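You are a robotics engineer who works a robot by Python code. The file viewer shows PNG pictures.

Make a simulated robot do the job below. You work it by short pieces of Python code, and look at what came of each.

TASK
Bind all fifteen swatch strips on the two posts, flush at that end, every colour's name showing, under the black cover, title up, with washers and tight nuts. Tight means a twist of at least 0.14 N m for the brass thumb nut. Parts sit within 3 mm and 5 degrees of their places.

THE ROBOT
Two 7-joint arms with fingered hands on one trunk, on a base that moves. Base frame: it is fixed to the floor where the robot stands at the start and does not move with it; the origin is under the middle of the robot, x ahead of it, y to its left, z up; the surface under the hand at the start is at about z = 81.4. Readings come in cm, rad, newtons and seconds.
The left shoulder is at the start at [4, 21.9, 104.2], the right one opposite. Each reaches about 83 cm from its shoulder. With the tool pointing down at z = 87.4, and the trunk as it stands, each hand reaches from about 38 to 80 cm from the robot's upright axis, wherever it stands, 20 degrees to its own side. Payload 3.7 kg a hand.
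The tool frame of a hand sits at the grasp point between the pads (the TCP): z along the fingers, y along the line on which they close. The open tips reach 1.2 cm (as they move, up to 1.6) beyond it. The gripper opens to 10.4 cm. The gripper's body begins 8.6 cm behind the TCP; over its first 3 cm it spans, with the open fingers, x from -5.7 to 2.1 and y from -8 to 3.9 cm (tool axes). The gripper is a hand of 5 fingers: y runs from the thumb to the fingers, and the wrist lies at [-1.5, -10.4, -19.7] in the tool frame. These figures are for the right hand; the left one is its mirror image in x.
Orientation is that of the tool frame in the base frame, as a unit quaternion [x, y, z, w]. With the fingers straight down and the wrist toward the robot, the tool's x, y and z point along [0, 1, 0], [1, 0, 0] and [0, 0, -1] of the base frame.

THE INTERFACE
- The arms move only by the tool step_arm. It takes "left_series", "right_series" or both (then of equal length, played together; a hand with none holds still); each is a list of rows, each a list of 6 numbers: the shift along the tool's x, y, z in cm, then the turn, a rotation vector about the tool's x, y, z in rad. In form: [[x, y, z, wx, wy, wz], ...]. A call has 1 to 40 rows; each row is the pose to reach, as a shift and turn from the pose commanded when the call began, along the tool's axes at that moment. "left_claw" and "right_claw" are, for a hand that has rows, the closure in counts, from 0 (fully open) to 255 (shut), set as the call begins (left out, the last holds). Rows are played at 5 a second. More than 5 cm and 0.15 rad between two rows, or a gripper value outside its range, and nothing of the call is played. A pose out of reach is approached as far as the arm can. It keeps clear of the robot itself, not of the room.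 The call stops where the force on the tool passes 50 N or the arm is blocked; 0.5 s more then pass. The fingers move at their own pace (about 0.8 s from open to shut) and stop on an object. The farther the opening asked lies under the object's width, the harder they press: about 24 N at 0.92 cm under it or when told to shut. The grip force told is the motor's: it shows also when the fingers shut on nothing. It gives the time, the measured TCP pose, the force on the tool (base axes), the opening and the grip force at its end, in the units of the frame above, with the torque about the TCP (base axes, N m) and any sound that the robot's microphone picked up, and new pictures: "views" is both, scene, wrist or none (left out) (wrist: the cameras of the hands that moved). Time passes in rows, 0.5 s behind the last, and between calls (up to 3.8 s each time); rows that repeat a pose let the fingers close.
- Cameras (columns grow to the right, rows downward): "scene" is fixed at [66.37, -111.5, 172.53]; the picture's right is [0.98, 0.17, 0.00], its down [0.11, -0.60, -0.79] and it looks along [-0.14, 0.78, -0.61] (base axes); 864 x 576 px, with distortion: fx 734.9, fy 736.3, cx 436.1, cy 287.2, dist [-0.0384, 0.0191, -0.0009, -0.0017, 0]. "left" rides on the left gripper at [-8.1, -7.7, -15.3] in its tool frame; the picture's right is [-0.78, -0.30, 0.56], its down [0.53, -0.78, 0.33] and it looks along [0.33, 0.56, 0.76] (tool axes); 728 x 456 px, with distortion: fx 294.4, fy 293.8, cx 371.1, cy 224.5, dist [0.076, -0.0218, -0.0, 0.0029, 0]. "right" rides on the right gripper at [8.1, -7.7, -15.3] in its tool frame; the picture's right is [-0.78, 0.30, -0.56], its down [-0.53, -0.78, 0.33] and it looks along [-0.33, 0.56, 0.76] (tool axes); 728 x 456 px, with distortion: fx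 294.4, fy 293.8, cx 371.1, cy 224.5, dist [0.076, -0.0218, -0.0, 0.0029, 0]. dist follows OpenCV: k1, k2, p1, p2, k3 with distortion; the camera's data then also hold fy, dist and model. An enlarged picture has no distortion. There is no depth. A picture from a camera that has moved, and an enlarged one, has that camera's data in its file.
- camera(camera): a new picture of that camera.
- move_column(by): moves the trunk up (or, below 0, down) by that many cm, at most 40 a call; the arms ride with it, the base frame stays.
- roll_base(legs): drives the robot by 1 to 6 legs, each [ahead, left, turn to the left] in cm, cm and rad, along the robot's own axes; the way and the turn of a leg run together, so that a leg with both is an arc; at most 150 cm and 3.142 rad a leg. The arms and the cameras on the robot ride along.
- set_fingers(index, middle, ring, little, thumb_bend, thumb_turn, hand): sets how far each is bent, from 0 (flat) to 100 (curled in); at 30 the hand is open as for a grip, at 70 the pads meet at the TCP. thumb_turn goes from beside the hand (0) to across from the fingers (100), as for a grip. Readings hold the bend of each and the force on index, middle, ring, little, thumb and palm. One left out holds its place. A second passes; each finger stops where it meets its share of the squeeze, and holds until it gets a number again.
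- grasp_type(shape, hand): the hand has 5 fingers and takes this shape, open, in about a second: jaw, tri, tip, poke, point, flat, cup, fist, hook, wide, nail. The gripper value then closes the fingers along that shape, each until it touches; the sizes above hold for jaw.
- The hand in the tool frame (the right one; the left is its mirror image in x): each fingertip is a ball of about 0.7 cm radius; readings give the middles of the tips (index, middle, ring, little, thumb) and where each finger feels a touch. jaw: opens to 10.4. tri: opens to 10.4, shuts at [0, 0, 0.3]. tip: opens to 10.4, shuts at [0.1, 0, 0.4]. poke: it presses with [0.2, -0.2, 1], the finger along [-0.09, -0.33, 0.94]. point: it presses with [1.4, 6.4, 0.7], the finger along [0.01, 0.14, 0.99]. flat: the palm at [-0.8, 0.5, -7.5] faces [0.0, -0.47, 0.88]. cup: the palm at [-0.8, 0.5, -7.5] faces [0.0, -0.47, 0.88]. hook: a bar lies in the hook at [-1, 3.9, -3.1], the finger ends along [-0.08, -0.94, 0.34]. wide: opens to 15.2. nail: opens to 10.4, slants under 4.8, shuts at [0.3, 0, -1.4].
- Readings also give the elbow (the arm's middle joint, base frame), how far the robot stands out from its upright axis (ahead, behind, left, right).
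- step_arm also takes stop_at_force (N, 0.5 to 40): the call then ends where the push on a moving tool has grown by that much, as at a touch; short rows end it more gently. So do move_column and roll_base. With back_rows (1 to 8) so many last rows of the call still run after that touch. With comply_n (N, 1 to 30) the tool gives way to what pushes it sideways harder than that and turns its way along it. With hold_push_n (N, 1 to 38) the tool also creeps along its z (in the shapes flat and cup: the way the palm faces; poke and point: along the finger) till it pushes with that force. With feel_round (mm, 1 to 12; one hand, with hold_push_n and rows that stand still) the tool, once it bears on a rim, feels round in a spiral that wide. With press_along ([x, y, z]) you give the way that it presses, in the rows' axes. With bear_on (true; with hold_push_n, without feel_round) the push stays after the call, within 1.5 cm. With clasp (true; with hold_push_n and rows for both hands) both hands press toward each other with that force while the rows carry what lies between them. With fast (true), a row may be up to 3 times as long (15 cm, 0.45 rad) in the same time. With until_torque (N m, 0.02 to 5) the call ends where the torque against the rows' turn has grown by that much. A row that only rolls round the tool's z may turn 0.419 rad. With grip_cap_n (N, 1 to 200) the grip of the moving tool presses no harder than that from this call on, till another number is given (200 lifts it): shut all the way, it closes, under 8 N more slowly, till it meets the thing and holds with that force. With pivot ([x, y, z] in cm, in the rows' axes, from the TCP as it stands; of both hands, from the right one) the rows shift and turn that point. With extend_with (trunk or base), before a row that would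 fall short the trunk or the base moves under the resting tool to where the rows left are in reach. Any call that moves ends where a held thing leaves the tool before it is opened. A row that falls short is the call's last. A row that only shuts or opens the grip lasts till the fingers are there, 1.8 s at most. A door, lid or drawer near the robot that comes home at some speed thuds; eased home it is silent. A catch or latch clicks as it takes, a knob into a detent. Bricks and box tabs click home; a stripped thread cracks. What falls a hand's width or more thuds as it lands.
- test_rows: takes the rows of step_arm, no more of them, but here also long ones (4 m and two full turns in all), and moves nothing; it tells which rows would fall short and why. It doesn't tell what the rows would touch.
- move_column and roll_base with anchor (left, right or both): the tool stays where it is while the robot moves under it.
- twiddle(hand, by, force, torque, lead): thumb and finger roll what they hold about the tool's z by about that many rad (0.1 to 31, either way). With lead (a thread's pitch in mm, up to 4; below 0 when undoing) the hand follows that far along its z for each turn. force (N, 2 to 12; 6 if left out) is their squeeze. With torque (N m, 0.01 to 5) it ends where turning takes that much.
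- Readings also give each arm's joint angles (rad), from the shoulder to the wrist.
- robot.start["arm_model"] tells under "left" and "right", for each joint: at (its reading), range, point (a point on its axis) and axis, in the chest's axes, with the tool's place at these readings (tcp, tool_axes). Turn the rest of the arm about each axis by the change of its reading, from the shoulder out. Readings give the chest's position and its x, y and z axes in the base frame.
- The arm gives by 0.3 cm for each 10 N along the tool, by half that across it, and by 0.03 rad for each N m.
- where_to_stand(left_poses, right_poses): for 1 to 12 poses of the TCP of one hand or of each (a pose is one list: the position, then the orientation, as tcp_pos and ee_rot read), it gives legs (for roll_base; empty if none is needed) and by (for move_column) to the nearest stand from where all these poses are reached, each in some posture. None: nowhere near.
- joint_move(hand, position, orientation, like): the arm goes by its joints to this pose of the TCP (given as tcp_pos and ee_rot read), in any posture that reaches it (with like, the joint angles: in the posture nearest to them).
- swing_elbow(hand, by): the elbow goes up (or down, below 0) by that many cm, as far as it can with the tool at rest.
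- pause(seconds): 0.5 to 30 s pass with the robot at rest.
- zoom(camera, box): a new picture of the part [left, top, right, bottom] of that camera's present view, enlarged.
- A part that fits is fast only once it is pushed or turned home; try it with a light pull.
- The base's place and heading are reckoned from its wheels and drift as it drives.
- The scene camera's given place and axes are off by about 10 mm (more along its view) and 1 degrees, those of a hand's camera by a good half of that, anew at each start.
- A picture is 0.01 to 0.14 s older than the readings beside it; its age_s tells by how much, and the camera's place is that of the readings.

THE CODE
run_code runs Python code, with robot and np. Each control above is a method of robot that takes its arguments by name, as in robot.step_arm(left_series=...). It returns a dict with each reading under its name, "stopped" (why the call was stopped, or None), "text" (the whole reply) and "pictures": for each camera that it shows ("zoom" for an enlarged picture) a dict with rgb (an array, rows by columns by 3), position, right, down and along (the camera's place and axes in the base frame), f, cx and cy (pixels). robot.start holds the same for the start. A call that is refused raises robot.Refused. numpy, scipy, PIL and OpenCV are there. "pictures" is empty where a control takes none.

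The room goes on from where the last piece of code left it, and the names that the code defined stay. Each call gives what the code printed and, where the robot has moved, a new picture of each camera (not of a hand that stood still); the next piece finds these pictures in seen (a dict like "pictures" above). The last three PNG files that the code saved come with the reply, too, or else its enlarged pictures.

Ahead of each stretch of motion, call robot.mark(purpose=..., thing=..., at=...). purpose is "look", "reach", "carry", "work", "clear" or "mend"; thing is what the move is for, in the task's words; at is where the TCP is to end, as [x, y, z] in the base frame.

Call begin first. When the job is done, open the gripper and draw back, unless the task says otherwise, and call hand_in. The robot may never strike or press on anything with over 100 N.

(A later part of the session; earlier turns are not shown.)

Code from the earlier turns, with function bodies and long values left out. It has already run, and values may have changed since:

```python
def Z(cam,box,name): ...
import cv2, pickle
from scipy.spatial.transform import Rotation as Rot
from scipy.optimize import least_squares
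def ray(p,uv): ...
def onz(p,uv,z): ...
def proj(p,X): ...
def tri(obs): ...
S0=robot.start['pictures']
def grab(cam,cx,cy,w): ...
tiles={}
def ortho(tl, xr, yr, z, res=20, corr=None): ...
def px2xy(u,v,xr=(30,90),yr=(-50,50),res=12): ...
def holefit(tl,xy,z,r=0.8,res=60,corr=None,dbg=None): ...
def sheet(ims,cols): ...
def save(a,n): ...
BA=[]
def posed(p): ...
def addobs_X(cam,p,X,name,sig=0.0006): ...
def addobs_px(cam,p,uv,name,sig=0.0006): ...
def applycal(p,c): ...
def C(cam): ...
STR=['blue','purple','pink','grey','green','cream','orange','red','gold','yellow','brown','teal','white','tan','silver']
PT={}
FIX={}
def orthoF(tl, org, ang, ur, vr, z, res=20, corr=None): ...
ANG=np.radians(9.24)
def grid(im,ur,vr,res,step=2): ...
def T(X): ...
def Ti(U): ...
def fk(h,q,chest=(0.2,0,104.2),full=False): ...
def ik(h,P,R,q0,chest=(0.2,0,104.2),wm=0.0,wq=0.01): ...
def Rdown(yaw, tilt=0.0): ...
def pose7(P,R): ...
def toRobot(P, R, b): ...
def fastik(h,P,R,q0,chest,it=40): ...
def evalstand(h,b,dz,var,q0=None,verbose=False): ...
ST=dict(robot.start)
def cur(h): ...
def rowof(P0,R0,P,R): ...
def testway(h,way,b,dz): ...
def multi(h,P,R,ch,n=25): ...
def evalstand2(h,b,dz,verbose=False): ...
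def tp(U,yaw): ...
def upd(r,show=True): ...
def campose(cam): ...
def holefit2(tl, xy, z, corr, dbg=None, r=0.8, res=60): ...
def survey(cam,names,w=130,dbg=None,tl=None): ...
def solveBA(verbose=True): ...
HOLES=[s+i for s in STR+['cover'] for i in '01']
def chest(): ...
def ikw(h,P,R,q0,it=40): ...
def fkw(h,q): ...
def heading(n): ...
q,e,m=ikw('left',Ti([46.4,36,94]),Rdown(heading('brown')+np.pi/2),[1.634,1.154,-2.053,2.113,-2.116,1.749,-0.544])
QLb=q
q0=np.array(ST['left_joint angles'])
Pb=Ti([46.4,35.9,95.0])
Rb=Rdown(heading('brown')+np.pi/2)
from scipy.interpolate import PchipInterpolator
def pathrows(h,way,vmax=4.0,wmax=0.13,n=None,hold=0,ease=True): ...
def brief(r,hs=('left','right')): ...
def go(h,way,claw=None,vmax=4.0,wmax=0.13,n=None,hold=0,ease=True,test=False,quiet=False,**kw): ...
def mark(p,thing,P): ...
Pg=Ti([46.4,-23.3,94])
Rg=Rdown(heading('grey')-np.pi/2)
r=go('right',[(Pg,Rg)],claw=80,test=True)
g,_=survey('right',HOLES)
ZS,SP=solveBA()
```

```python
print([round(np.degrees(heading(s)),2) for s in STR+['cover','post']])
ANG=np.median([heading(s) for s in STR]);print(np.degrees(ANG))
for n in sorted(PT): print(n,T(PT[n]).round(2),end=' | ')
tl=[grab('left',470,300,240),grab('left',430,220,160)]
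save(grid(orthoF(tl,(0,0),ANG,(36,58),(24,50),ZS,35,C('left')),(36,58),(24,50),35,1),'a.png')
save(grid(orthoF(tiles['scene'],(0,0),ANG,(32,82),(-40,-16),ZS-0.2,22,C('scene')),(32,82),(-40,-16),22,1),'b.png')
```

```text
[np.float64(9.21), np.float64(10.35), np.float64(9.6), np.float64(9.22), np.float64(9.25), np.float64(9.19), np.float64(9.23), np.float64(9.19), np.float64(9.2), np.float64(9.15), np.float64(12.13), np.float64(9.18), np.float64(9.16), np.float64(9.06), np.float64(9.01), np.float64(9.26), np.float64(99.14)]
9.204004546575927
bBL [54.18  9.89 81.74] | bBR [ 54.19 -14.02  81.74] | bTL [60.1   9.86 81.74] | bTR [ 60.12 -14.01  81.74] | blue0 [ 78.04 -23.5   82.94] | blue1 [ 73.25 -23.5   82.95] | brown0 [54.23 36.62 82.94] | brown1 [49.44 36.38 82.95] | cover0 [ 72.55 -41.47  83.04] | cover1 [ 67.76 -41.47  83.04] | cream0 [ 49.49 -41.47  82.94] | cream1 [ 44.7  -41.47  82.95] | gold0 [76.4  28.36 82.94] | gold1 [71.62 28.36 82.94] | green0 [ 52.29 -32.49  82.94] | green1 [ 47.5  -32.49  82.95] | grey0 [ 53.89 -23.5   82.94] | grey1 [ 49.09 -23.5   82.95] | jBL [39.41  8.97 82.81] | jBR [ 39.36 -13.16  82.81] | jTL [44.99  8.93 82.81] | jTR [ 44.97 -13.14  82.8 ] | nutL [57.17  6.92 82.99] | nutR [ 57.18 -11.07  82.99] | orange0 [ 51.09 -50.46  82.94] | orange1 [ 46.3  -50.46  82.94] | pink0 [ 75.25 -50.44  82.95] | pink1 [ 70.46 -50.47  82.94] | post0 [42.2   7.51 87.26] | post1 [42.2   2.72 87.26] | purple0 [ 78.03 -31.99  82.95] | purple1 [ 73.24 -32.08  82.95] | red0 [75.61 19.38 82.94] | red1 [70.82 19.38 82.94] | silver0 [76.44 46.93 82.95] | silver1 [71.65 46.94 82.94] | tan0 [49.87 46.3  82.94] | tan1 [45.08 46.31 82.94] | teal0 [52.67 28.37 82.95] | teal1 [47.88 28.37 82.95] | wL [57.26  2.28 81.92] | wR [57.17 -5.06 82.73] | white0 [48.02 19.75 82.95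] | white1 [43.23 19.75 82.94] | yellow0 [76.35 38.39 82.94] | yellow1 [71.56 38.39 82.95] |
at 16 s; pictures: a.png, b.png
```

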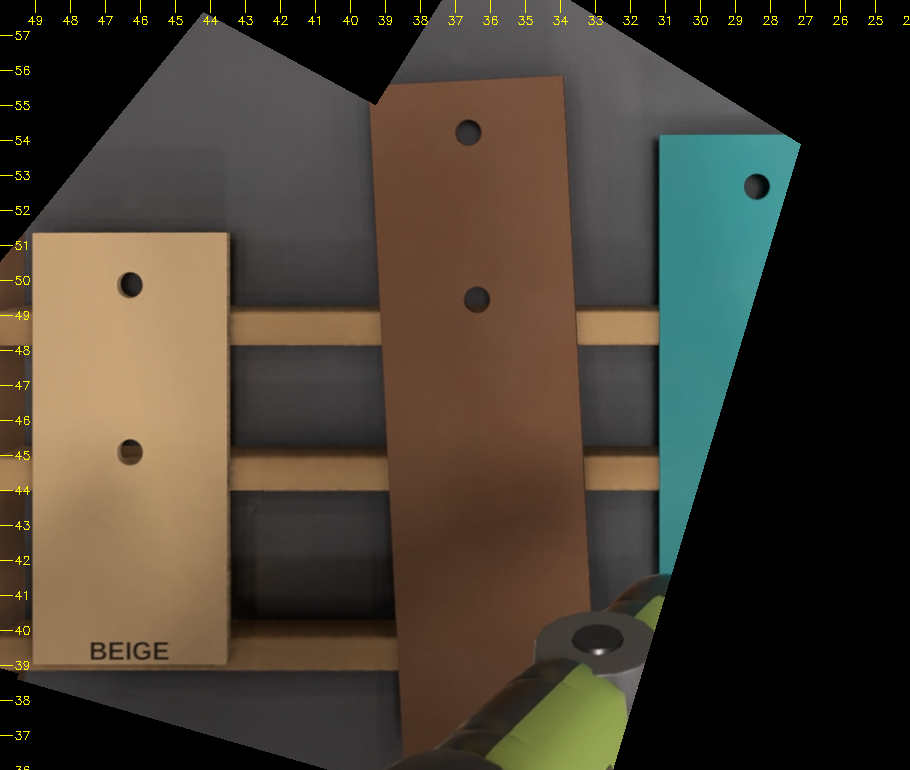

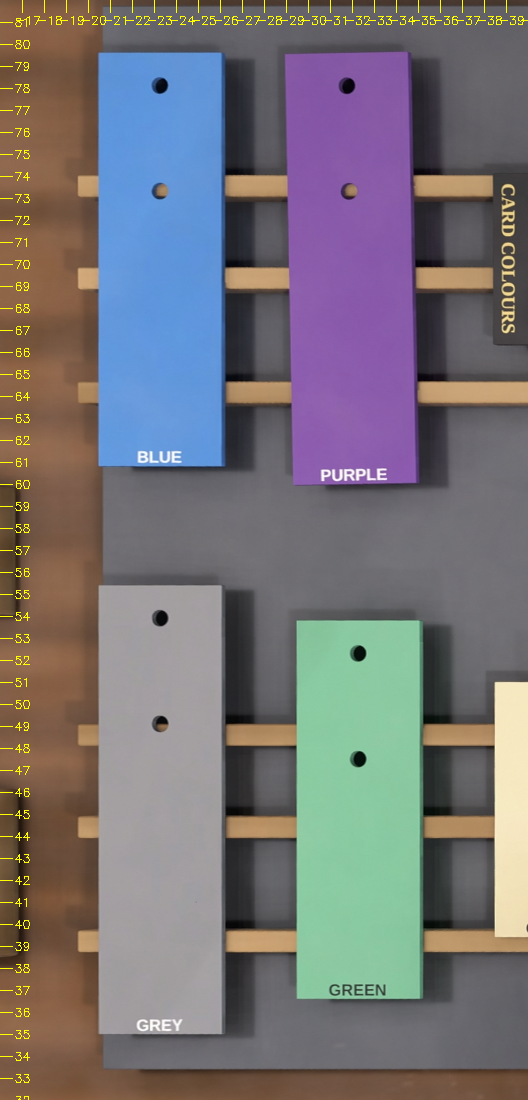

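```python
def grasp_pose(n,h,u,z):
    a=T(PT[n+'0']);b=T(PT[n+'1']);v=a[1]+(u-a[0])*(a[1]-b[1])/(a[0]-b[0])
    return Ti([u,v,z]),Rdown(heading(n)+(np.pi/2 if h=='left' else -np.pi/2))
P,R=grasp_pose('brown','left',42.1,85.6)
mark('reach','brown swatch strip',P-[0,0,2.5])
r=go('left',[(P,R)],claw=104,test=True,hold=1)
print(T(P),r['left_fingertips'])
g,_=survey('left',HOLES);print(g)
ZS,SP=solveBA()
za=Z('left',[290,200,450,380],'a.png')
```

```text
left T [42.02 36.07 85.68] yaw 93.08 z [ 0.    -0.002] F [-0.2, -0.7, -0.7] M [-0.05, -0.01, -0.02] gap 5.49 g 0.1 ff [0.0, 0.0, 0.0, 0.0, 0.0, 0.0]
[42.1   36.003 85.6  ] [[-0.94, 3.51, 0.39], [0.94, 3.57, 0.45], [2.4, -0.7, -5.64], [3.6, -0.75, -6.23], [0.07, -3.27, 0.29]]
[('brown0', array([-0.13, -0.08])), ('brown1', array([-0.12, -0.08])), ('teal0', array([-0.13, -0.06])), ('teal1', array([-0.12, -0.06])), ('tan0', array([-0.11, -0.13])), ('tan1', array([-0.09, -0.12]))]
scene [ 0.361  0.322 -1.852] [-0.017 -0.067  0.19 ] sd [0.284 0.306 0.335] [0.091 0.13  0.113]
left [-0.01   0.319 -0.089] [-0.036  0.106  0.098] sd [0.207 0.143 0.282] [0.116 0.094 0.115]
right [ 0.018 -0.51   0.27 ] [ 0.188 -0.291  0.106] sd [0.209 0.138 0.279] [0.116 0.086 0.106]
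zs,sp [82.931  4.792] [0.369 0.01 ] rms 0.17 E [-0.163  0.202  0.02 ] [ 0.008 -0.053  0.042] post [40.439 14.129 87.245] [41.204  9.399 87.251] [0.053 0.055 0.369]
  view scene [  66.4 -111.5  172.5] [ 0.001 -0.001  0.   ] [-0.008  0.032 -0.01 ]
  view right [ 38.1 -12.8 128.7] [0.    0.012 0.009] [ 0.293 -0.056  0.56 ]
  view left [ 40.   19.5 120.4] [ 0.001 -0.014 -0.014] [-0.005  0.286 -0.46 ]
  view left [ 47.6  23.8 130.2] [-0.002  0.016 -0.031] [0.185 0.79  1.547]
  view right [ 50.9  -8.3 138.5] [ 0.003 -0.005  0.035] [ 0.366 -0.741 -1.24 ]
  view left [ 49.5  37.  110.2] [-0.051 -0.021  0.025] [-0.046  0.102 -0.664]
  view right [ 56.2  -6.8 109.4] [-0.005 -0.003 -0.055] [0.756 0.442 0.538]
  view left [ 45.2  36.4 100.8] [0.052 0.015 0.017] [ 1.211 -0.21  -0.099]
outliers []
at 17 s; pictures: scene, left, a.png
```

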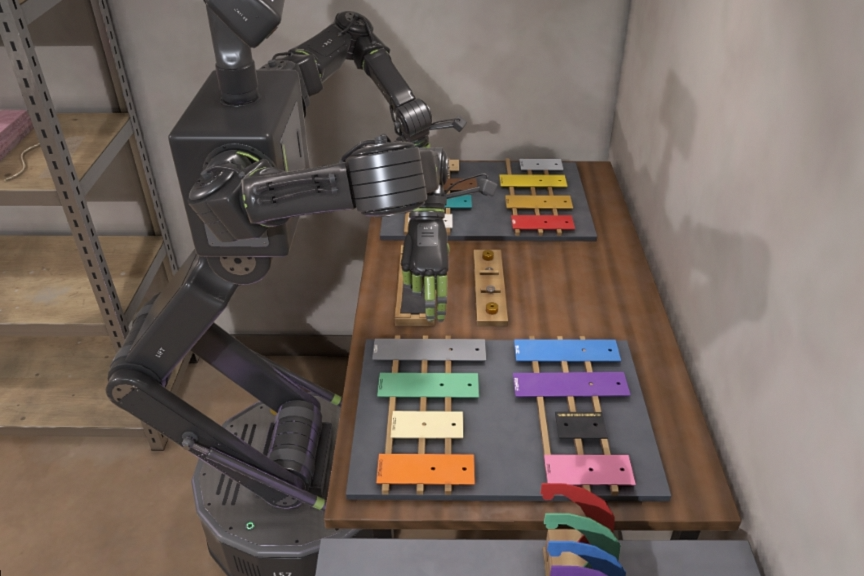

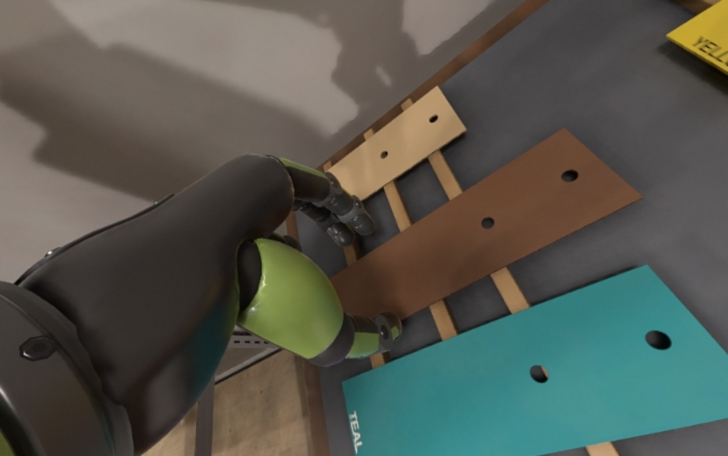

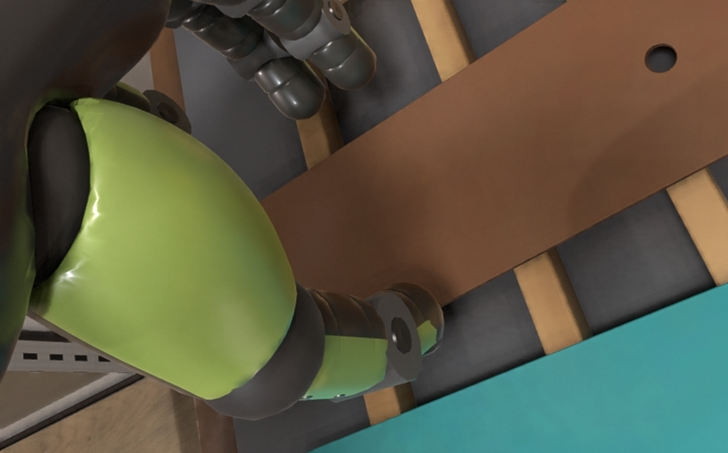

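```python
def overlay_tips(h,p,name=None):
    q=C(h)(p);P,R=cur(h);im=p['rgb'].copy()
    for t in np.array(ST[h+'_fingertips'])[[0,1,4]]:
        X=P+R@t;d=X-q['position'];D=np.linalg.norm(d);d/=D
        a=np.cross(d,[0,0,1.]);a/=np.linalg.norm(a);b=np.cross(d,a)
        pts=proj(q,X+0.72*(np.outer(np.cos(np.arange(40)*np.pi/20),a)+np.outer(np.sin(np.arange(40)*np.pi/20),b)))
        for u in pts: cv2.circle(im,(int(round(u[0])),int(round(u[1]))),1,(255,0,0),-1)
    if name: save(im,name)
    return im
overlay_tips('left',grab('left',355,228,80),'a.png');overlay_tips('left',grab('left',385,325,80),'b.png')
save(sheet([overlay_tips('right',grab('right',390,228,80)),overlay_tips('right',grab('right',355,365,80))],1),'c.png')
```

```text
at 17 s; pictures: a.png, b.png, c.png
```

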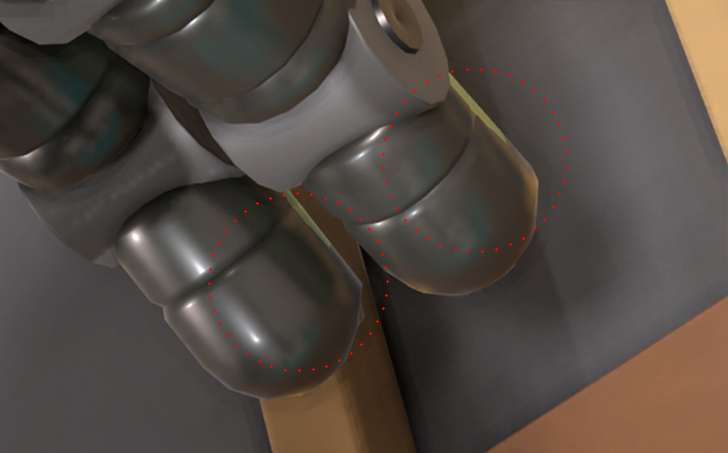

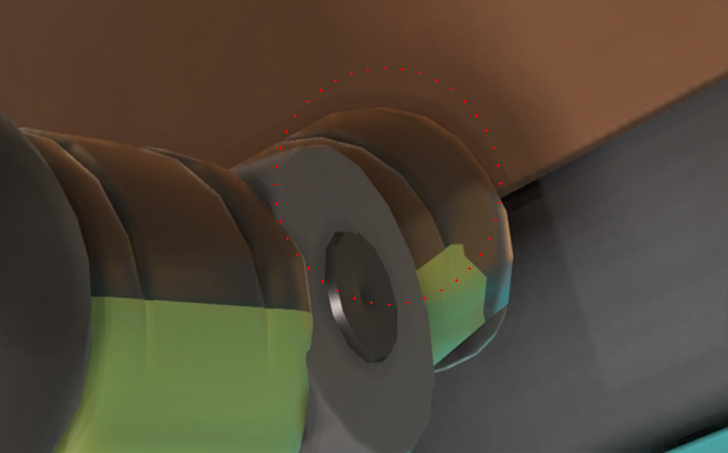

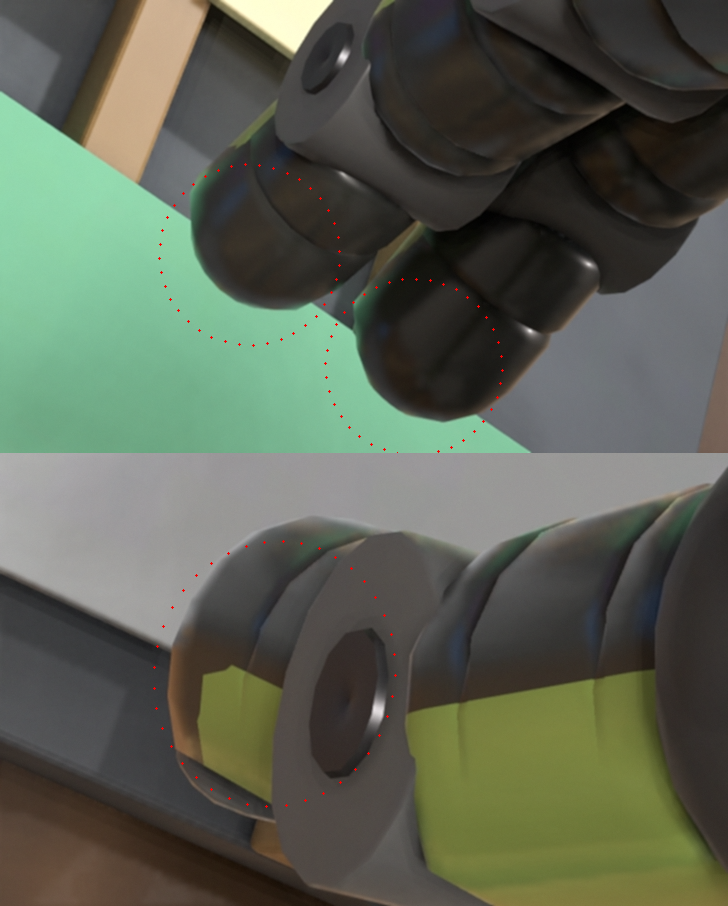

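```python
zl1=grab('left',355,228,80);zl2=grab('left',385,325,80);zr1=grab('right',390,228,80);zr2=grab('right',355,365,80)
TIPOBS={'left':[(zl1,(448,206),0),(zl1,(275,311),1),(zl2,(400,225),4)],'right':[(zr1,(281,219),0),(zr1,(444,332),1),(zr2,(289,195),4)]}
for h in TIPOBS:
    P,R=cur(h)
    for p,uv,i in TIPOBS[h]:
        t=np.array(ST[h+'_fingertips'][i]);o,d=ray(C(h)(p),uv);o=R.T@(o-P);d=R.T@d
        print(h,i,t,[ (o+d*(t[2]+dz-o[2])/d[2]-t).round(2) for dz in (-0.3,0,0.3)])
    q=C(h)(p);print('cam in tool',R.T@(q['position']-P),'nominal',R.T@(p['position']-P))
```

```text
left 0 [-0.94  3.51  0.39] [array([ 0.21, -0.44, -0.3 ]), array([ 0.35, -0.22,  0.  ]), array([0.49, 0.  , 0.3 ])]
left 1 [0.94 3.57 0.45] [array([ 0.11, -0.33, -0.3 ]), array([ 0.29, -0.11, -0.  ]), array([0.46, 0.12, 0.3 ])]
left 4 [ 0.07 -3.27  0.29] [array([-0.15, -0.36, -0.3 ]), array([ 0.01, -0.27, -0.  ]), array([ 0.16, -0.18,  0.3 ])]
cam in tool [ -7.8    -8.176 -15.054] nominal [ -7.948  -7.882 -15.086]
right 0 [0.92 4.3  0.41] [array([-0.02,  0.25, -0.3 ]), array([-0.16,  0.47,  0.  ]), array([-0.3,  0.7,  0.3])]
right 1 [-0.8   4.27  0.37] [array([-0.01,  0.24, -0.3 ]), array([-0.18,  0.47, -0.  ]), array([-0.36,  0.69,  0.3 ])]
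right 4 [ 0.07 -4.33  0.3 ] [array([ 0.11,  0.09, -0.3 ]), array([-0.04,  0.15,  0.  ]), array([-0.2,  0.2,  0.3])]
cam in tool [  8.303  -7.103 -15.402] nominal [  8.136  -7.655 -15.427]
at 17 s; pictures: 160_zoom.png, 161_zoom.png, 162_zoom.png
```

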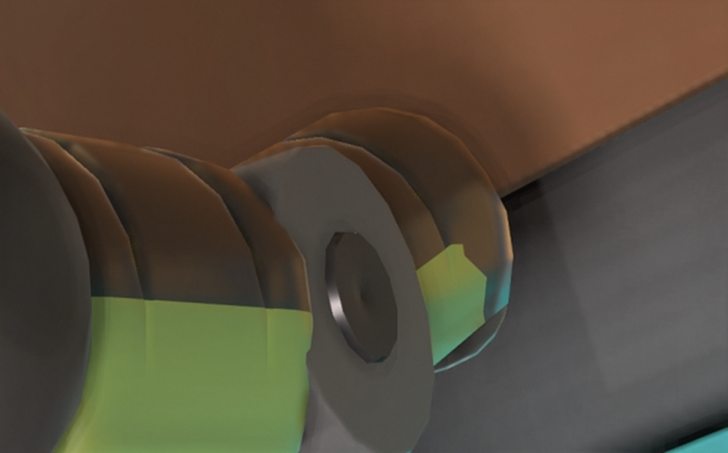

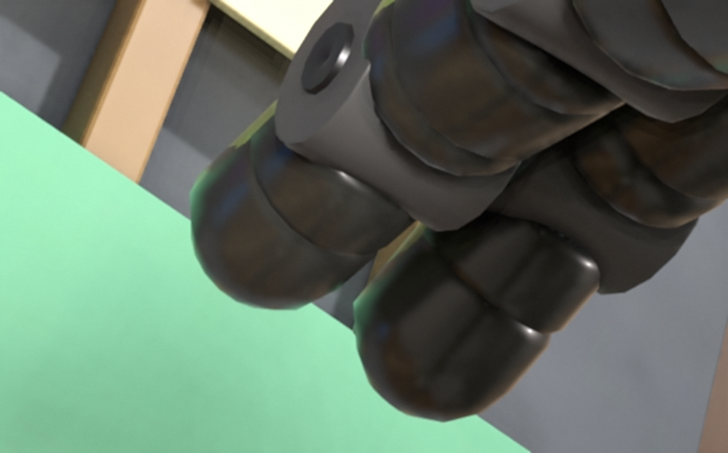

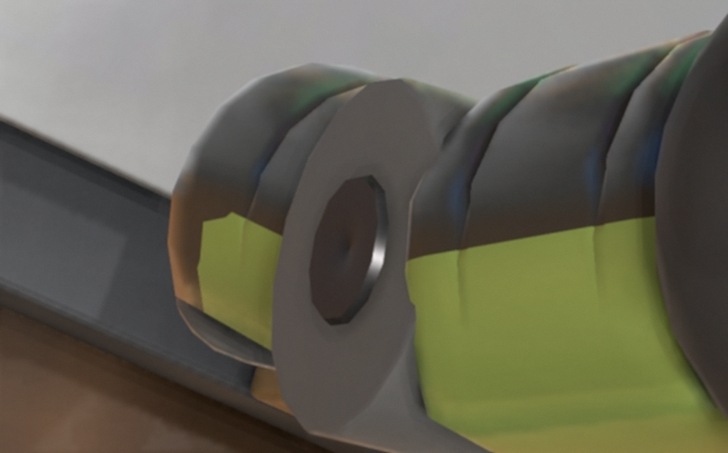

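```python
r=robot.camera(camera='left');print(r['text'][:900]);print(r.keys())
```

```text
taken
dict_keys(['stopped', 'text', 'taken', 'pictures'])
at 17 s; pictures: none, as the robot has not moved
```

```python
def Mcam(p):
    u,_,vt=np.linalg.svd(np.stack([p['right'],p['down'],p['along']],1).astype(float));return u@vt
MOUNT={}
for h in ['left','right']:
    p=S0[h];R=Rot.from_quat(robot.start[h+'_ee_rot']).as_matrix();P=np.array(robot.start[h+'_tcp_pos'])
    print(h,R.T@(p['position']-P));print(R.T@Mcam(p))
    MOUNT[h]=(R.T@(p['position']-P),R.T@Mcam(p))
# symmetrise
Sx=np.diag([-1,1,1.])
tR=(MOUNT['right'][0]+Sx@MOUNT['left'][0])/2
MR=Rot.from_matrix([MOUNT['right'][1],Sx@MOUNT['left'][1]@Sx]).mean().as_matrix()
MOUNT={'right':(tR,MR),'left':(Sx@tR,Sx@MR@Sx)}
print(MOUNT['right'])
def toolfromcam(h,p):
    R=Mcam(p)@MOUNT[h][1].T;return np.array(p['position'])-R@MOUNT[h][0],R
for h in ['left','right']:
    P,R=toolfromcam(h,campose(h));P1,R1=cur(h);print(h,T(P),T(P1),Rot.from_matrix(R@R1.T).as_rotvec())
    P,R=toolfromcam(h,seen[h]) if h in seen else (P,R);print('  seen',T(P))
print(robot.test_rows(left_series=[[0,0,0,0,0,0]])['text'])
```

```text
left [ -8.092  -7.732 -15.248]
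[[-0.776  0.535  0.335]
 [-0.295 -0.777  0.556]
 [ 0.558  0.333  0.76 ]]
right [  8.05  -7.63 -15.27]
[[-0.776 -0.534 -0.334]
 [ 0.295 -0.777  0.556]
 [-0.557  0.333  0.761]]
(array([  8.071,  -7.681, -15.259]), array([[-0.776, -0.534, -0.335],
       [ 0.295, -0.777,  0.556],
       [-0.557,  0.333,  0.761]]))
left [41.931 35.829 85.478] [42.021 36.073 85.68 ] [-0.003 -0.002 -0.001]
  seen [41.931 35.829 85.478]
right [ 46.35  -23.41   94.215] [ 46.256 -23.38   94.06 ] [-0.    -0.002 -0.   ]
  seen [ 46.35  -23.41   94.215]
every row is in reach
left fingertips at the last pose, as now bent (base frame): [[35.9, 45.9, 85.2], [34.1, 45.6, 85.2], [33.5, 41.0, 91.3], [32.5, 40.7, 91.9], [36.5, 38.9, 85.3]]
at 17 s; pictures: scene
```

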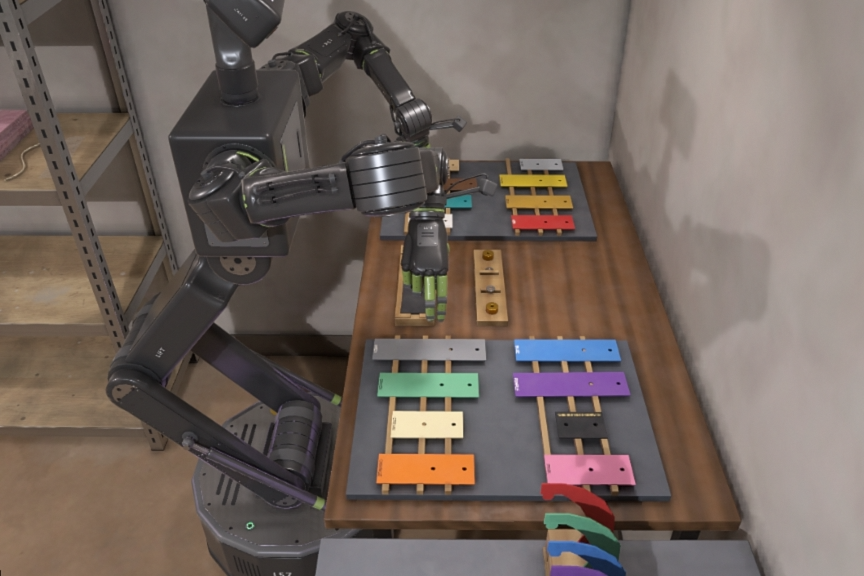

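```python
print([ (b[0],b[1]['position']) for b in BA[-1:]], za['position'], zl1['position'], campose('left')['position'])
print(ST['text'])
```

```text
[('left', array([ 45.15,  36.35, 100.78]))] [ 45.15  36.35 100.78] [ 45.15  36.35 100.78] [ 45.15  36.35 100.78]
t: 17.0
left_tcp_pos: [35.71, 42.33, 85.68]
left_ee_rot: [-0.107, 0.994, -0.001, 0.0]
left_force: [-0.2, -0.7, -0.7]
left_torque: [-0.05, -0.01, -0.02]
left_finger_gap: 5.49
left_grasp_force: 0.1
left_shape: tri
left_bend: [49.0, 48.0, 96.0, 97.0, 49.0, 100.0]
left_finger forces: [0.0, 0.0, 0.0, 0.0, 0.0, 0.0]
left_fingertips: [[-0.94, 3.51, 0.39], [0.94, 3.57, 0.45], [2.4, -0.7, -5.64], [3.6, -0.75, -6.23], [0.07, -3.27, 0.29]]
left_joint angles: [1.763, 1.272, -2.15, 2.3, -2.08, 1.822, -0.45]
left_elbow: [17.76, 52.05, 115.3]
right_tcp_pos: [49.4, -15.68, 94.06]
right_ee_rot: [0.997, 0.08, -0.002, 0.001]
right_force: [-0.5, 0.5, 0.4]
right_torque: [0.0, 0.02, -0.02]
right_finger_gap: 7.18
right_grasp_force: 0.1
right_shape: tri
right_bend: [42.0, 42.0, 95.0, 96.0, 43.0, 99.0]
right_finger forces: [0.0, 0.0, 0.0, 0.0, 0.0, 0.1]
right_fingertips: [[0.92, 4.3, 0.41], [-0.8, 4.27, 0.37], [-2.5, -0.7, -5.51], [-3.72, -0.83, -6.18], [0.07, -4.33, 0.3]]
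right_joint angles: [2.042, 0.508, -2.107, 2.149, -1.417, 1.761, -0.087]
right_elbow: [45.77, -32.35, 126.14]
left joints allow a turn about the tool's z of: [1.92, -4.189]
trunk travel left (down, up): [-38.2, 9.0]
robot x, y, heading: [10.83, -1.65, 0.153]
stands out: [38.6, 35.6, 59.0, 43.0]
chest position: [11.01, -1.35, 114.26]
chest axes: [[0.988, 0.1546, -0.0013], [-0.1546, 0.988, -0.001], [0.0012, 0.0012, 1.0]]
at 17 s; pictures: none, as the robot has not moved
```

```python
def cur(h): return toolfromcam(h,campose(h))
for h in TIPOBS:
    P,R=cur(h)
    for p,uv,i in TIPOBS[h]:
        t=np.array(ST[h+'_fingertips'][i]);o,d=ray(C(h)(p),uv);o=R.T@(o-P);d=R.T@d
        print(h,i,t,[ (o+d*(t[2]+dz-o[2])/d[2]-t).round(2) for dz in (-0.3,0,0.3)])
    q=C(h)(p);print('cam in tool',R.T@(q['position']-P),'nominal',R.T@(p['position']-P))
overlay_tips('left',grab('left',365,275,200),'a.png');
```

```text
left 0 [-0.94  3.51  0.39] [array([ 0.21, -0.05, -0.3 ]), array([0.35, 0.18, 0.  ]), array([0.49, 0.4 , 0.3 ])]
left 1 [0.94 3.57 0.45] [array([ 0.14,  0.07, -0.3 ]), array([ 0.31,  0.29, -0.  ]), array([0.49, 0.52, 0.3 ])]
left 4 [ 0.07 -3.27  0.29] [array([-0.15, -0.06, -0.3 ]), array([ 0.  ,  0.03, -0.  ]), array([0.16, 0.12, 0.3 ])]
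cam in tool [ -7.923  -7.975 -15.226] nominal [ -8.071  -7.681 -15.259]
right 0 [0.92 4.3  0.41] [array([-0.03,  0.1 , -0.3 ]), array([-0.18,  0.32,  0.  ]), array([-0.32,  0.55,  0.3 ])]
right 1 [-0.8   4.27  0.37] [array([-0.01,  0.1 , -0.3 ]), array([-0.18,  0.32, -0.  ]), array([-0.36,  0.55,  0.3 ])]
right 4 [ 0.07 -4.33  0.3 ] [array([ 0.1 ,  0.03, -0.3 ]), array([-0.06,  0.09,  0.  ]), array([-0.22,  0.15,  0.3 ])]
cam in tool [  8.239  -7.129 -15.233] nominal [  8.071  -7.681 -15.259]
at 17 s; pictures: a.png
```

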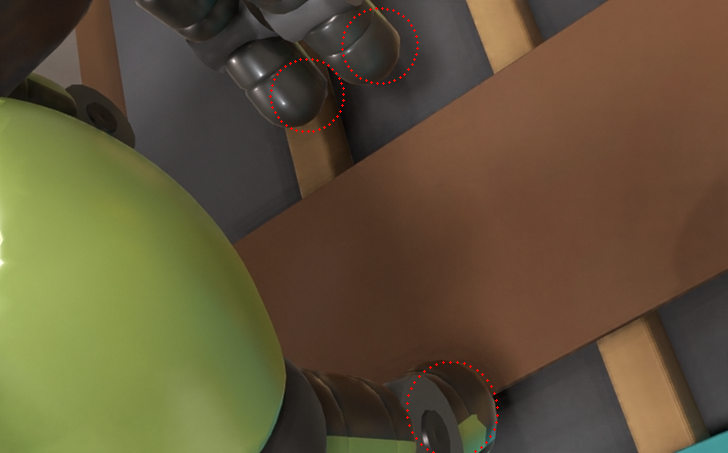

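```python
def rowsP(h,Ps,R,base=None):
    P0,R0=base or cur(h);return [rowof(P0,R0,np.array(P),R) for P in Ps]
def step(h,rows,claw=None,quiet=False,**kw):
    a={h+'_series':rows}
    if claw is not None: a[h+'_claw']=int(claw)
    r=upd(robot.step_arm(**a,**kw))
    if not quiet: brief(r,[h])
    return r
P,R=grasp_pose('brown','left',42.1,0);P=P+Ti([0,-0.05,0])
mark('reach','brown swatch strip',P+[0,0,83])
r=step('left',rowsP('left',[P+[0,0,z] for z in [85.3,84.9,84.4,83.9,83.6,83.4,83.25,83.1,82.95,82.8,82.65,82.5,82.35]],R),claw=92,stop_at_force=3)
print(r['text'])
za=Z('left',[290,200,450,380],'a.png')
```

```text
STOPPED: stopped in row 13 (left hand): the force on the tool changed by as much as was asked; the commanded pose now lies on the row's line, as far along as the tool got
left T [42.32 35.9  82.49] yaw 93.12 z [-0.001  0.005] F [-0.4, 0.3, 1.2] M [0.05, 0.03, -0.03] gap 6.67 g 0.0 ff [0.0, 0.8, 0.0, 0.0, 0.2, 0.1]
["stopped in row 13 (left hand): the force on the tool changed by as much as was asked; the commanded pose now lies on the row's line, as far along as the tool got"]
t: 20.3
left_tcp_pos: [35.82, 42.33, 82.68]
left_ee_rot: [-0.109, 0.994, 0.004, 0.0]
left_force: [-0.4, 0.3, 1.2]
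left_torque: [0.05, 0.03, -0.03]
left_finger_gap: 6.67
left_grasp_force: 0.0
left_shape: tri
left_bend: [44.0, 45.0, 95.0, 96.0, 44.0, 99.0]
left_finger forces: [0.0, 0.8, 0.0, 0.0, 0.2, 0.1]
left_fingertips: [[-0.85, 4.0, 0.36], [0.9, 4.03, 0.43], [2.58, -0.76, -5.65], [3.69, -0.77, -6.25], [0.11, -4.02, 0.37]]
left_touch: [-, [1.32, 4.0, 1.24], -, -, -]
left_joint angles: [1.693, 1.223, -2.201, 2.25, -2.14, 1.751, -0.398]
left_elbow: [18.96, 51.71, 114.74]
right_tcp_pos: [49.4, -15.67, 94.05]
right_ee_rot: [0.997, 0.08, -0.002, 0.001]
right_force: [0.5, -0.1, -0.5]
right_torque: [-0.01, 0.01, -0.01]
right_finger_gap: 7.18
right_grasp_force: 0.0
right_shape: tri
right_bend: [42.0, 42.0, 95.0, 96.0, 43.0, 99.0]
right_finger forces: [0.1, 0.1, 0.0, 0.1, 0.1, 0.1]
right_fingertips: [[0.92, 4.3, 0.41], [-0.8, 4.27, 0.37], [-2.5, -0.7, -5.51], [-3.72, -0.83, -6.18], [0.07, -4.33, 0.3]]
right_joint angles: [2.037, 0.506, -2.11, 2.147, -1.422, 1.758, -0.086]
right_elbow: [45.81, -32.01, 126.39]
left joints allow a turn about the tool's z of: [1.92, -4.189]
trunk travel left (down, up): [-38.3, 8.9]
robot x, y, heading: [10.83, -1.65, 0.153]
stands out: [38.6, 35.5, 58.6, 42.9]
chest position: [11.0, -1.48, 114.46]
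chest axes: [[0.988, 0.1546, -0.0014], [-0.1546, 0.988, -0.001], [0.0012, 0.0012, 1.0]]
stopped in row 13 (left hand): the force on the tool changed by as much as was asked; the commanded pose now lies on the row's line, as far along as the tool got
at 20 s; pictures: scene, left, a.png
```

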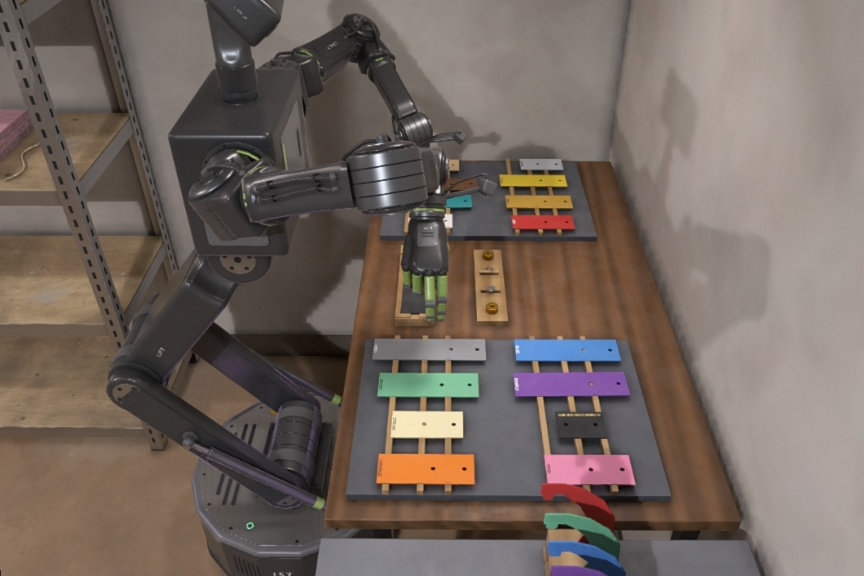

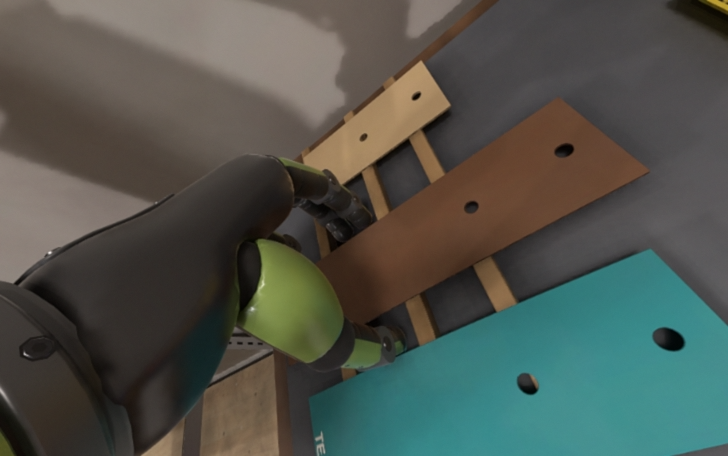

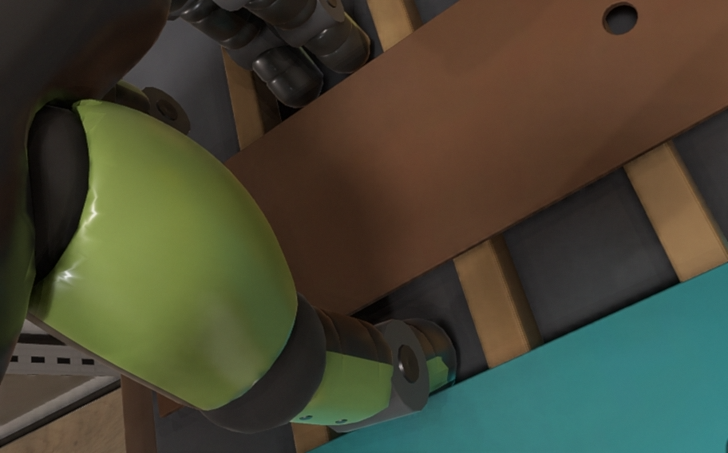

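```python
g,_=survey('left',HOLES);print(g)
FIX['grey0']=(np.array([0,0,82.45]),np.array([1e3,1e3,0.03]))
ZS,SP=solveBA()
print(T(cur('left')[0]))
```

```text
[('brown0', array([ 0.17, -0.03])), ('brown1', array([ 0.17, -0.03])), ('teal0', array([0.18, 0.04])), ('teal1', array([ 0.22, -0.12])), ('tan0', array([ 0.17, -0.06])), ('tan1', array([ 0.19, -0.05]))]
scene [ 0.283  0.69  -1.682] [-0.018 -0.033  0.218] sd [0.284 0.101 0.282] [0.091 0.129 0.112]
left [0.191 0.428 0.281] [-0.036  0.157  0.16 ] sd [0.07  0.089 0.057] [0.114 0.092 0.113]
right [-0.225 -0.374  0.603] [ 0.155 -0.275  0.141] sd [0.091 0.078 0.076] [0.116 0.085 0.105]
zs,sp [82.453  4.796] [0.032 0.01 ] rms 1.16 E [-0.145  0.213  0.032] [ 0.003 -0.042  0.025] post [40.45  14.15  86.775] [41.213  9.415 86.782] [0.052 0.052 0.05 ]
  view scene [  66.4 -111.5  172.5] [ 0.001 -0.002 -0.   ] [-0.007  0.032 -0.017]
  view right [ 38.1 -12.8 128.7] [0.001 0.012 0.007] [ 0.295 -0.031  0.392]
  view left [ 40.   19.5 120.4] [ 0.    -0.014 -0.016] [ 0.047  0.079 -0.309]
  view left [ 47.6  23.8 130.2] [-0.004  0.014 -0.026] [0.286 0.549 1.975]
  view right [ 50.9  -8.3 138.5] [ 0.003 -0.006  0.04 ] [ 0.352 -0.802 -1.153]
  view left [ 49.5  37.  110.2] [ 0.    -0.016  0.012] [ 0.079 -0.417 -0.291]
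  view right [ 56.2  -6.8 109.4] [-0.001 -0.002 -0.072] [0.788 0.422 0.628]
  view left [ 45.2  36.4 100.8] [ 0.116  0.011 -0.011] [ 1.679 -0.192  0.262]
  view left [45.6 36.3 97.7] [-0.117  0.002  0.044] [-0.805  0.288 -1.281]
outliers [('left', 'teal0', array([1.1, 3.1])), ('left', 'teal1', array([ -7.4, -17.5]))]
[42.315 35.897 82.493]
at 20 s; pictures: 182_zoom.png, 183_zoom.png, 184_zoom.png
```

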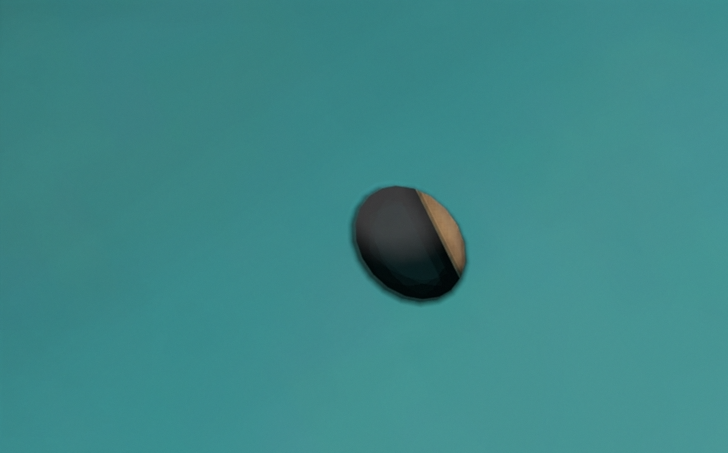

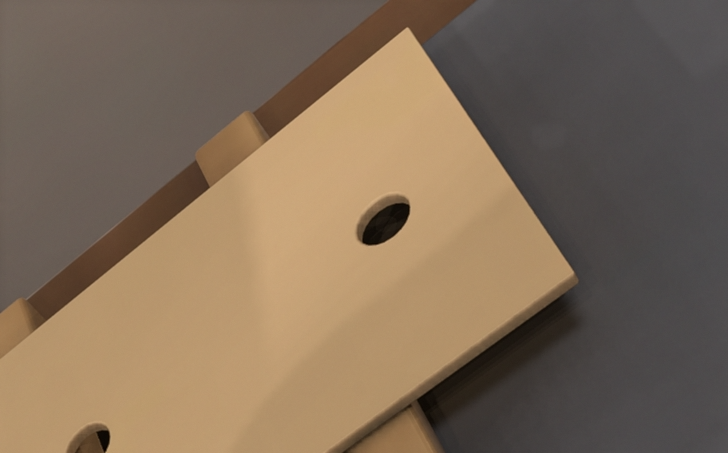

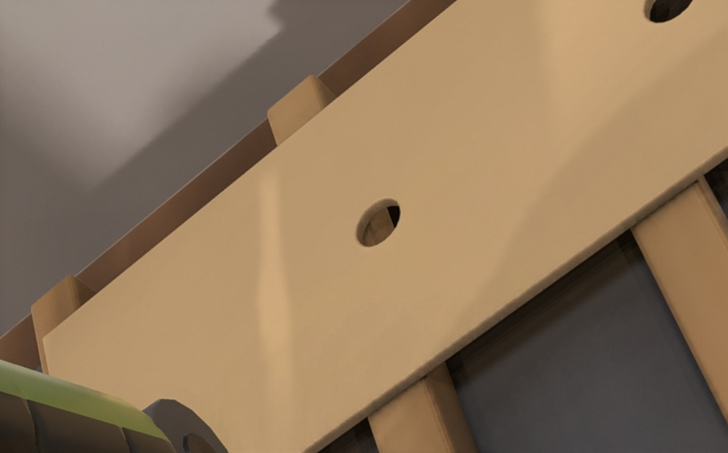

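```python
BA[:]=[b for b in BA if not(b[0]=='left' and b[3].startswith('teal') and abs(b[1]['position'][2]-97.7)<0.2)]
P0,R0=cur('left')
mark('reach','brown swatch strip',P0)
r=step('left',[[0,0,-0.06,0,0,0]]*3,claw=255,grip_cap_n=12)
print(r['left_fingertips'],r.get('left_touch'))
mark('carry','brown swatch strip',P0+[0,0,3])
r=step('left',[[0,0,-z,0,0,0] for z in [0.4,1.2,2.2,3.0]])
print(r['left_fingertips'],r.get('left_touch'))
za=Z('left',[290,160,500,380],'a.png')
```

```text
left T [42.2  36.01 82.42] yaw 93.1 z [-0.002  0.003] F [0.0, -0.3, 0.2] M [-0.06, 0.0, 0.0] gap 5.1 g 12.2 ff [1.9, 1.7, 0.0, 0.0, 4.3, 0.0]
[[-0.88, 3.16, 0.39], [0.84, 3.3, 0.39], [2.58, -0.76, -5.65], [3.62, -0.79, -6.22], [0.08, -3.51, 0.25]] [[-0.97, 2.68, 0.08], [0.75, 2.65, 0.06], None, None, [-0.02, -3.04, 0.14]]
left T [42.16 35.96 85.4 ] yaw 93.16 z [-0.001  0.002] F [0.2, 0.0, -0.7] M [-0.01, 0.01, 0.0] gap 1.59 g 11.9 ff [0.8, 1.4, 0.5, 0.0, 1.7, 0.0]
[[-0.81, 0.95, 0.21], [0.92, 1.07, 0.15], [2.49, -0.47, -6.48], [3.69, -0.56, -6.97], [-0.15, -0.57, -0.15]] [[-0.67, 0.24, -0.05], [1.04, 0.55, -0.1], [2.77, 2.35, -3.18], None, [-0.24, 0.03, 0.35]]
at 23 s; pictures: scene, left, a.png
```

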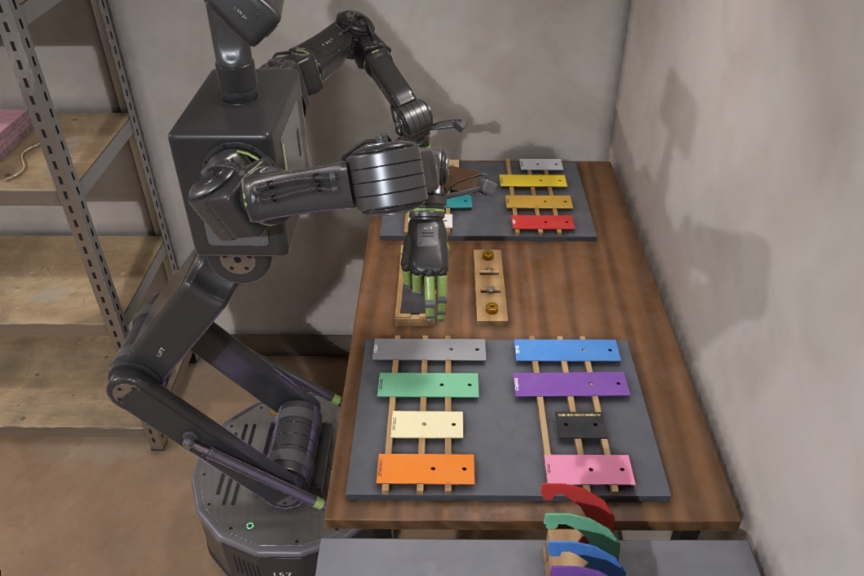

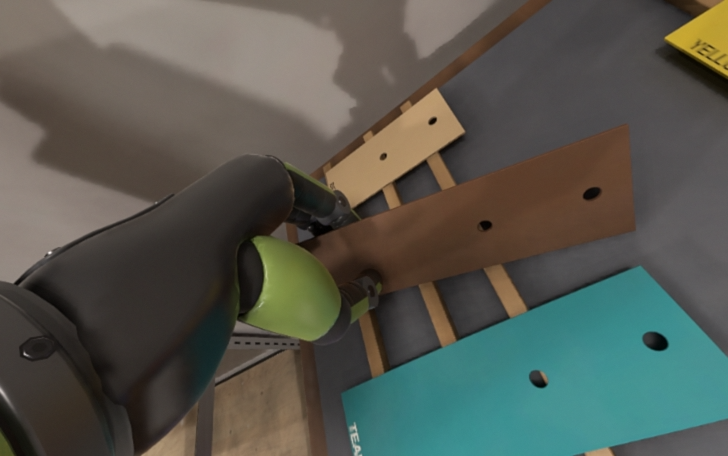

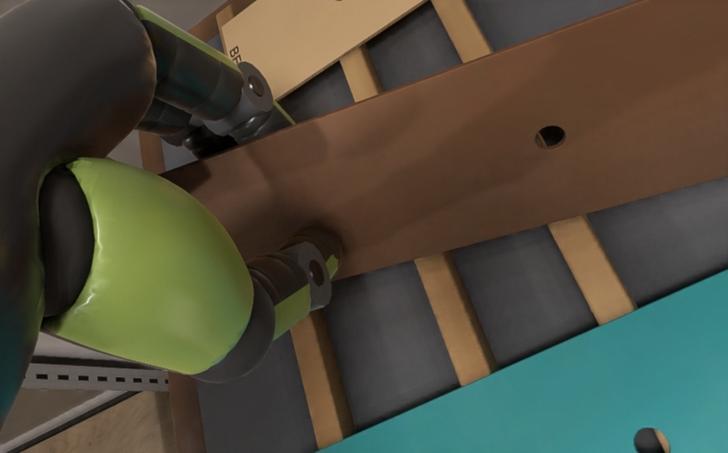

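```python
zb=Z('left',[540,110,680,250],'a.png')
zs_=Z('scene',[400,338,448,370],'b.png')
zt=Z('scene',[408,470,456,502],'c.png')
```

```text
at 23 s; pictures: a.png, b.png, c.png
```

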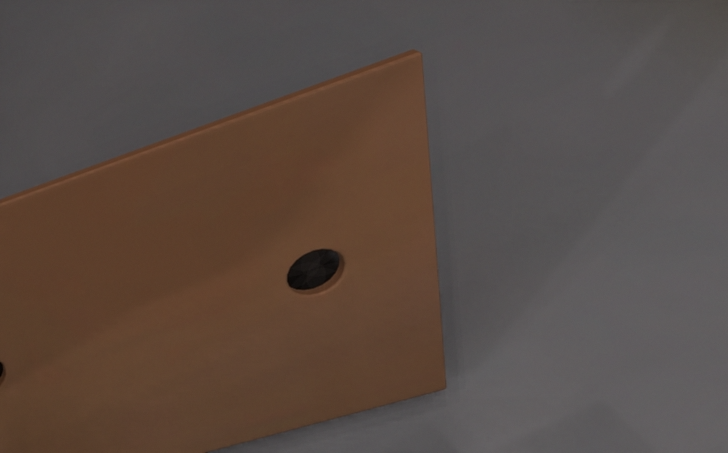

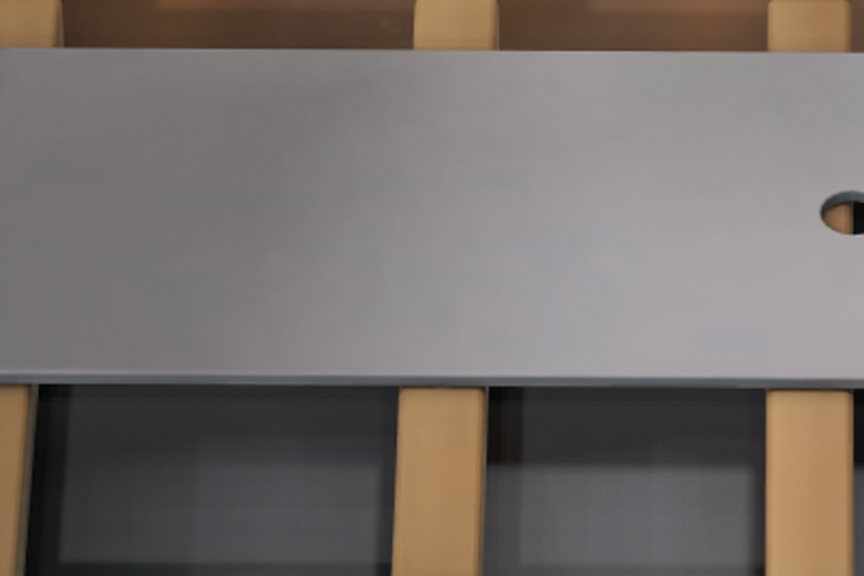

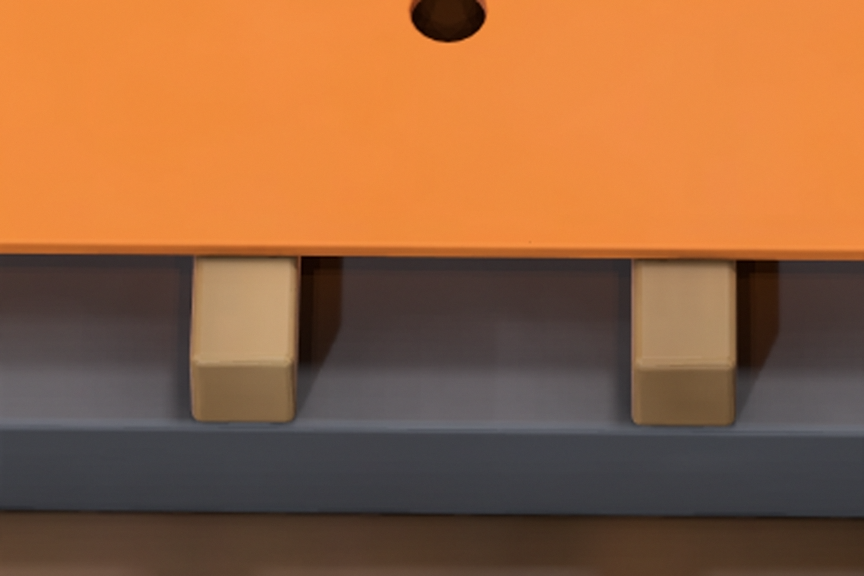

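```python
def height(p,uv_top,uv_bot,ztop):
    X=onz(p,uv_top,ztop);o,d=ray(p,uv_bot);t=(T(X)[1]-T(o)[1])/T(d)[1];return ztop-(o+t*d)[2]
q=C('scene')(zt)
print('rail',height(q,(244,361),(244,423),82.25),'strip',height(q,(450,243),(450,256.5),82.45),'tray',height(q,(450,427),(450,514),81.4))
print('strip',height(C('scene')(zs_),(440,374),(440,386),82.45))
def pnp(obs,model,x0,prior=None):
    def f(x):
        Rm=Rot.from_rotvec(x[3:]).as_matrix()@x0[1]
        r=[(proj(p,x0[0]+x[:3]+Rm@np.array(m,float))-np.array(uv))/p['f']/0.0005 for (p,uv),m in zip(obs,model)]
        if prior is not None: r.append(x/prior)
        return np.concatenate(r)
    s=least_squares(f,np.zeros(6));return x0[0]+s.x[:3],Rot.from_rotvec(s.x[3:]).as_matrix()@x0[1],s.fun
Rz=lambda a:Rot.from_rotvec([0,0,a]).as_matrix()
o=[(C('left')(zb),(316,271)),(C('left')(za),(551,137)),(C('left')(zb),(420,55)),(C('left')(zb),(446,388))]
Pq,Rq,res=pnp(o,[(0,0,0),(-4.8,0,0),(1.5,2.8,0),(1.5,-2.8,0)],(Ti([54,36.5,86]),Rz(ANG)@Rot.from_rotvec([1,0,0]).as_matrix()))
print(T(Pq),Rot.from_matrix(Rz(-ANG)@Rq).as_euler('ZYX',degrees=True),res.round(1))
for c in [(1.5,2.8,0),(1.5,-2.8,-.2),(-12,-2.8,-.2),(-19.7,-2.8,-.2),(-19.7,2.8,0)]: print(c,T(Pq+Rq@np.array(c)))
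print(T(cur('left')[0]))
```

```text
rail 0.9515919658932006 strip 0.20579677629163484 tray 1.3507273231270602
strip 0.1875736916613988
[54.171 34.725 83.872] [-8.967  7.824 58.646] [-2.3  3.2  1.3 -0.7  0.6 -1.7  0.4 -0.7]
(1.5, 2.8, 0) [56.187 35.882 86.037]
(1.5, -2.8, -0.2) [55.103 33.276 81.196]
(-12, -2.8, -0.2) [41.892 35.361 83.034]
(-19.7, -2.8, -0.2) [34.357 36.55  84.082]
(-19.7, 2.8, 0) [35.441 39.156 88.923]
[42.158 35.96  85.396]
at 23 s; pictures: none, as the robot has not moved
```

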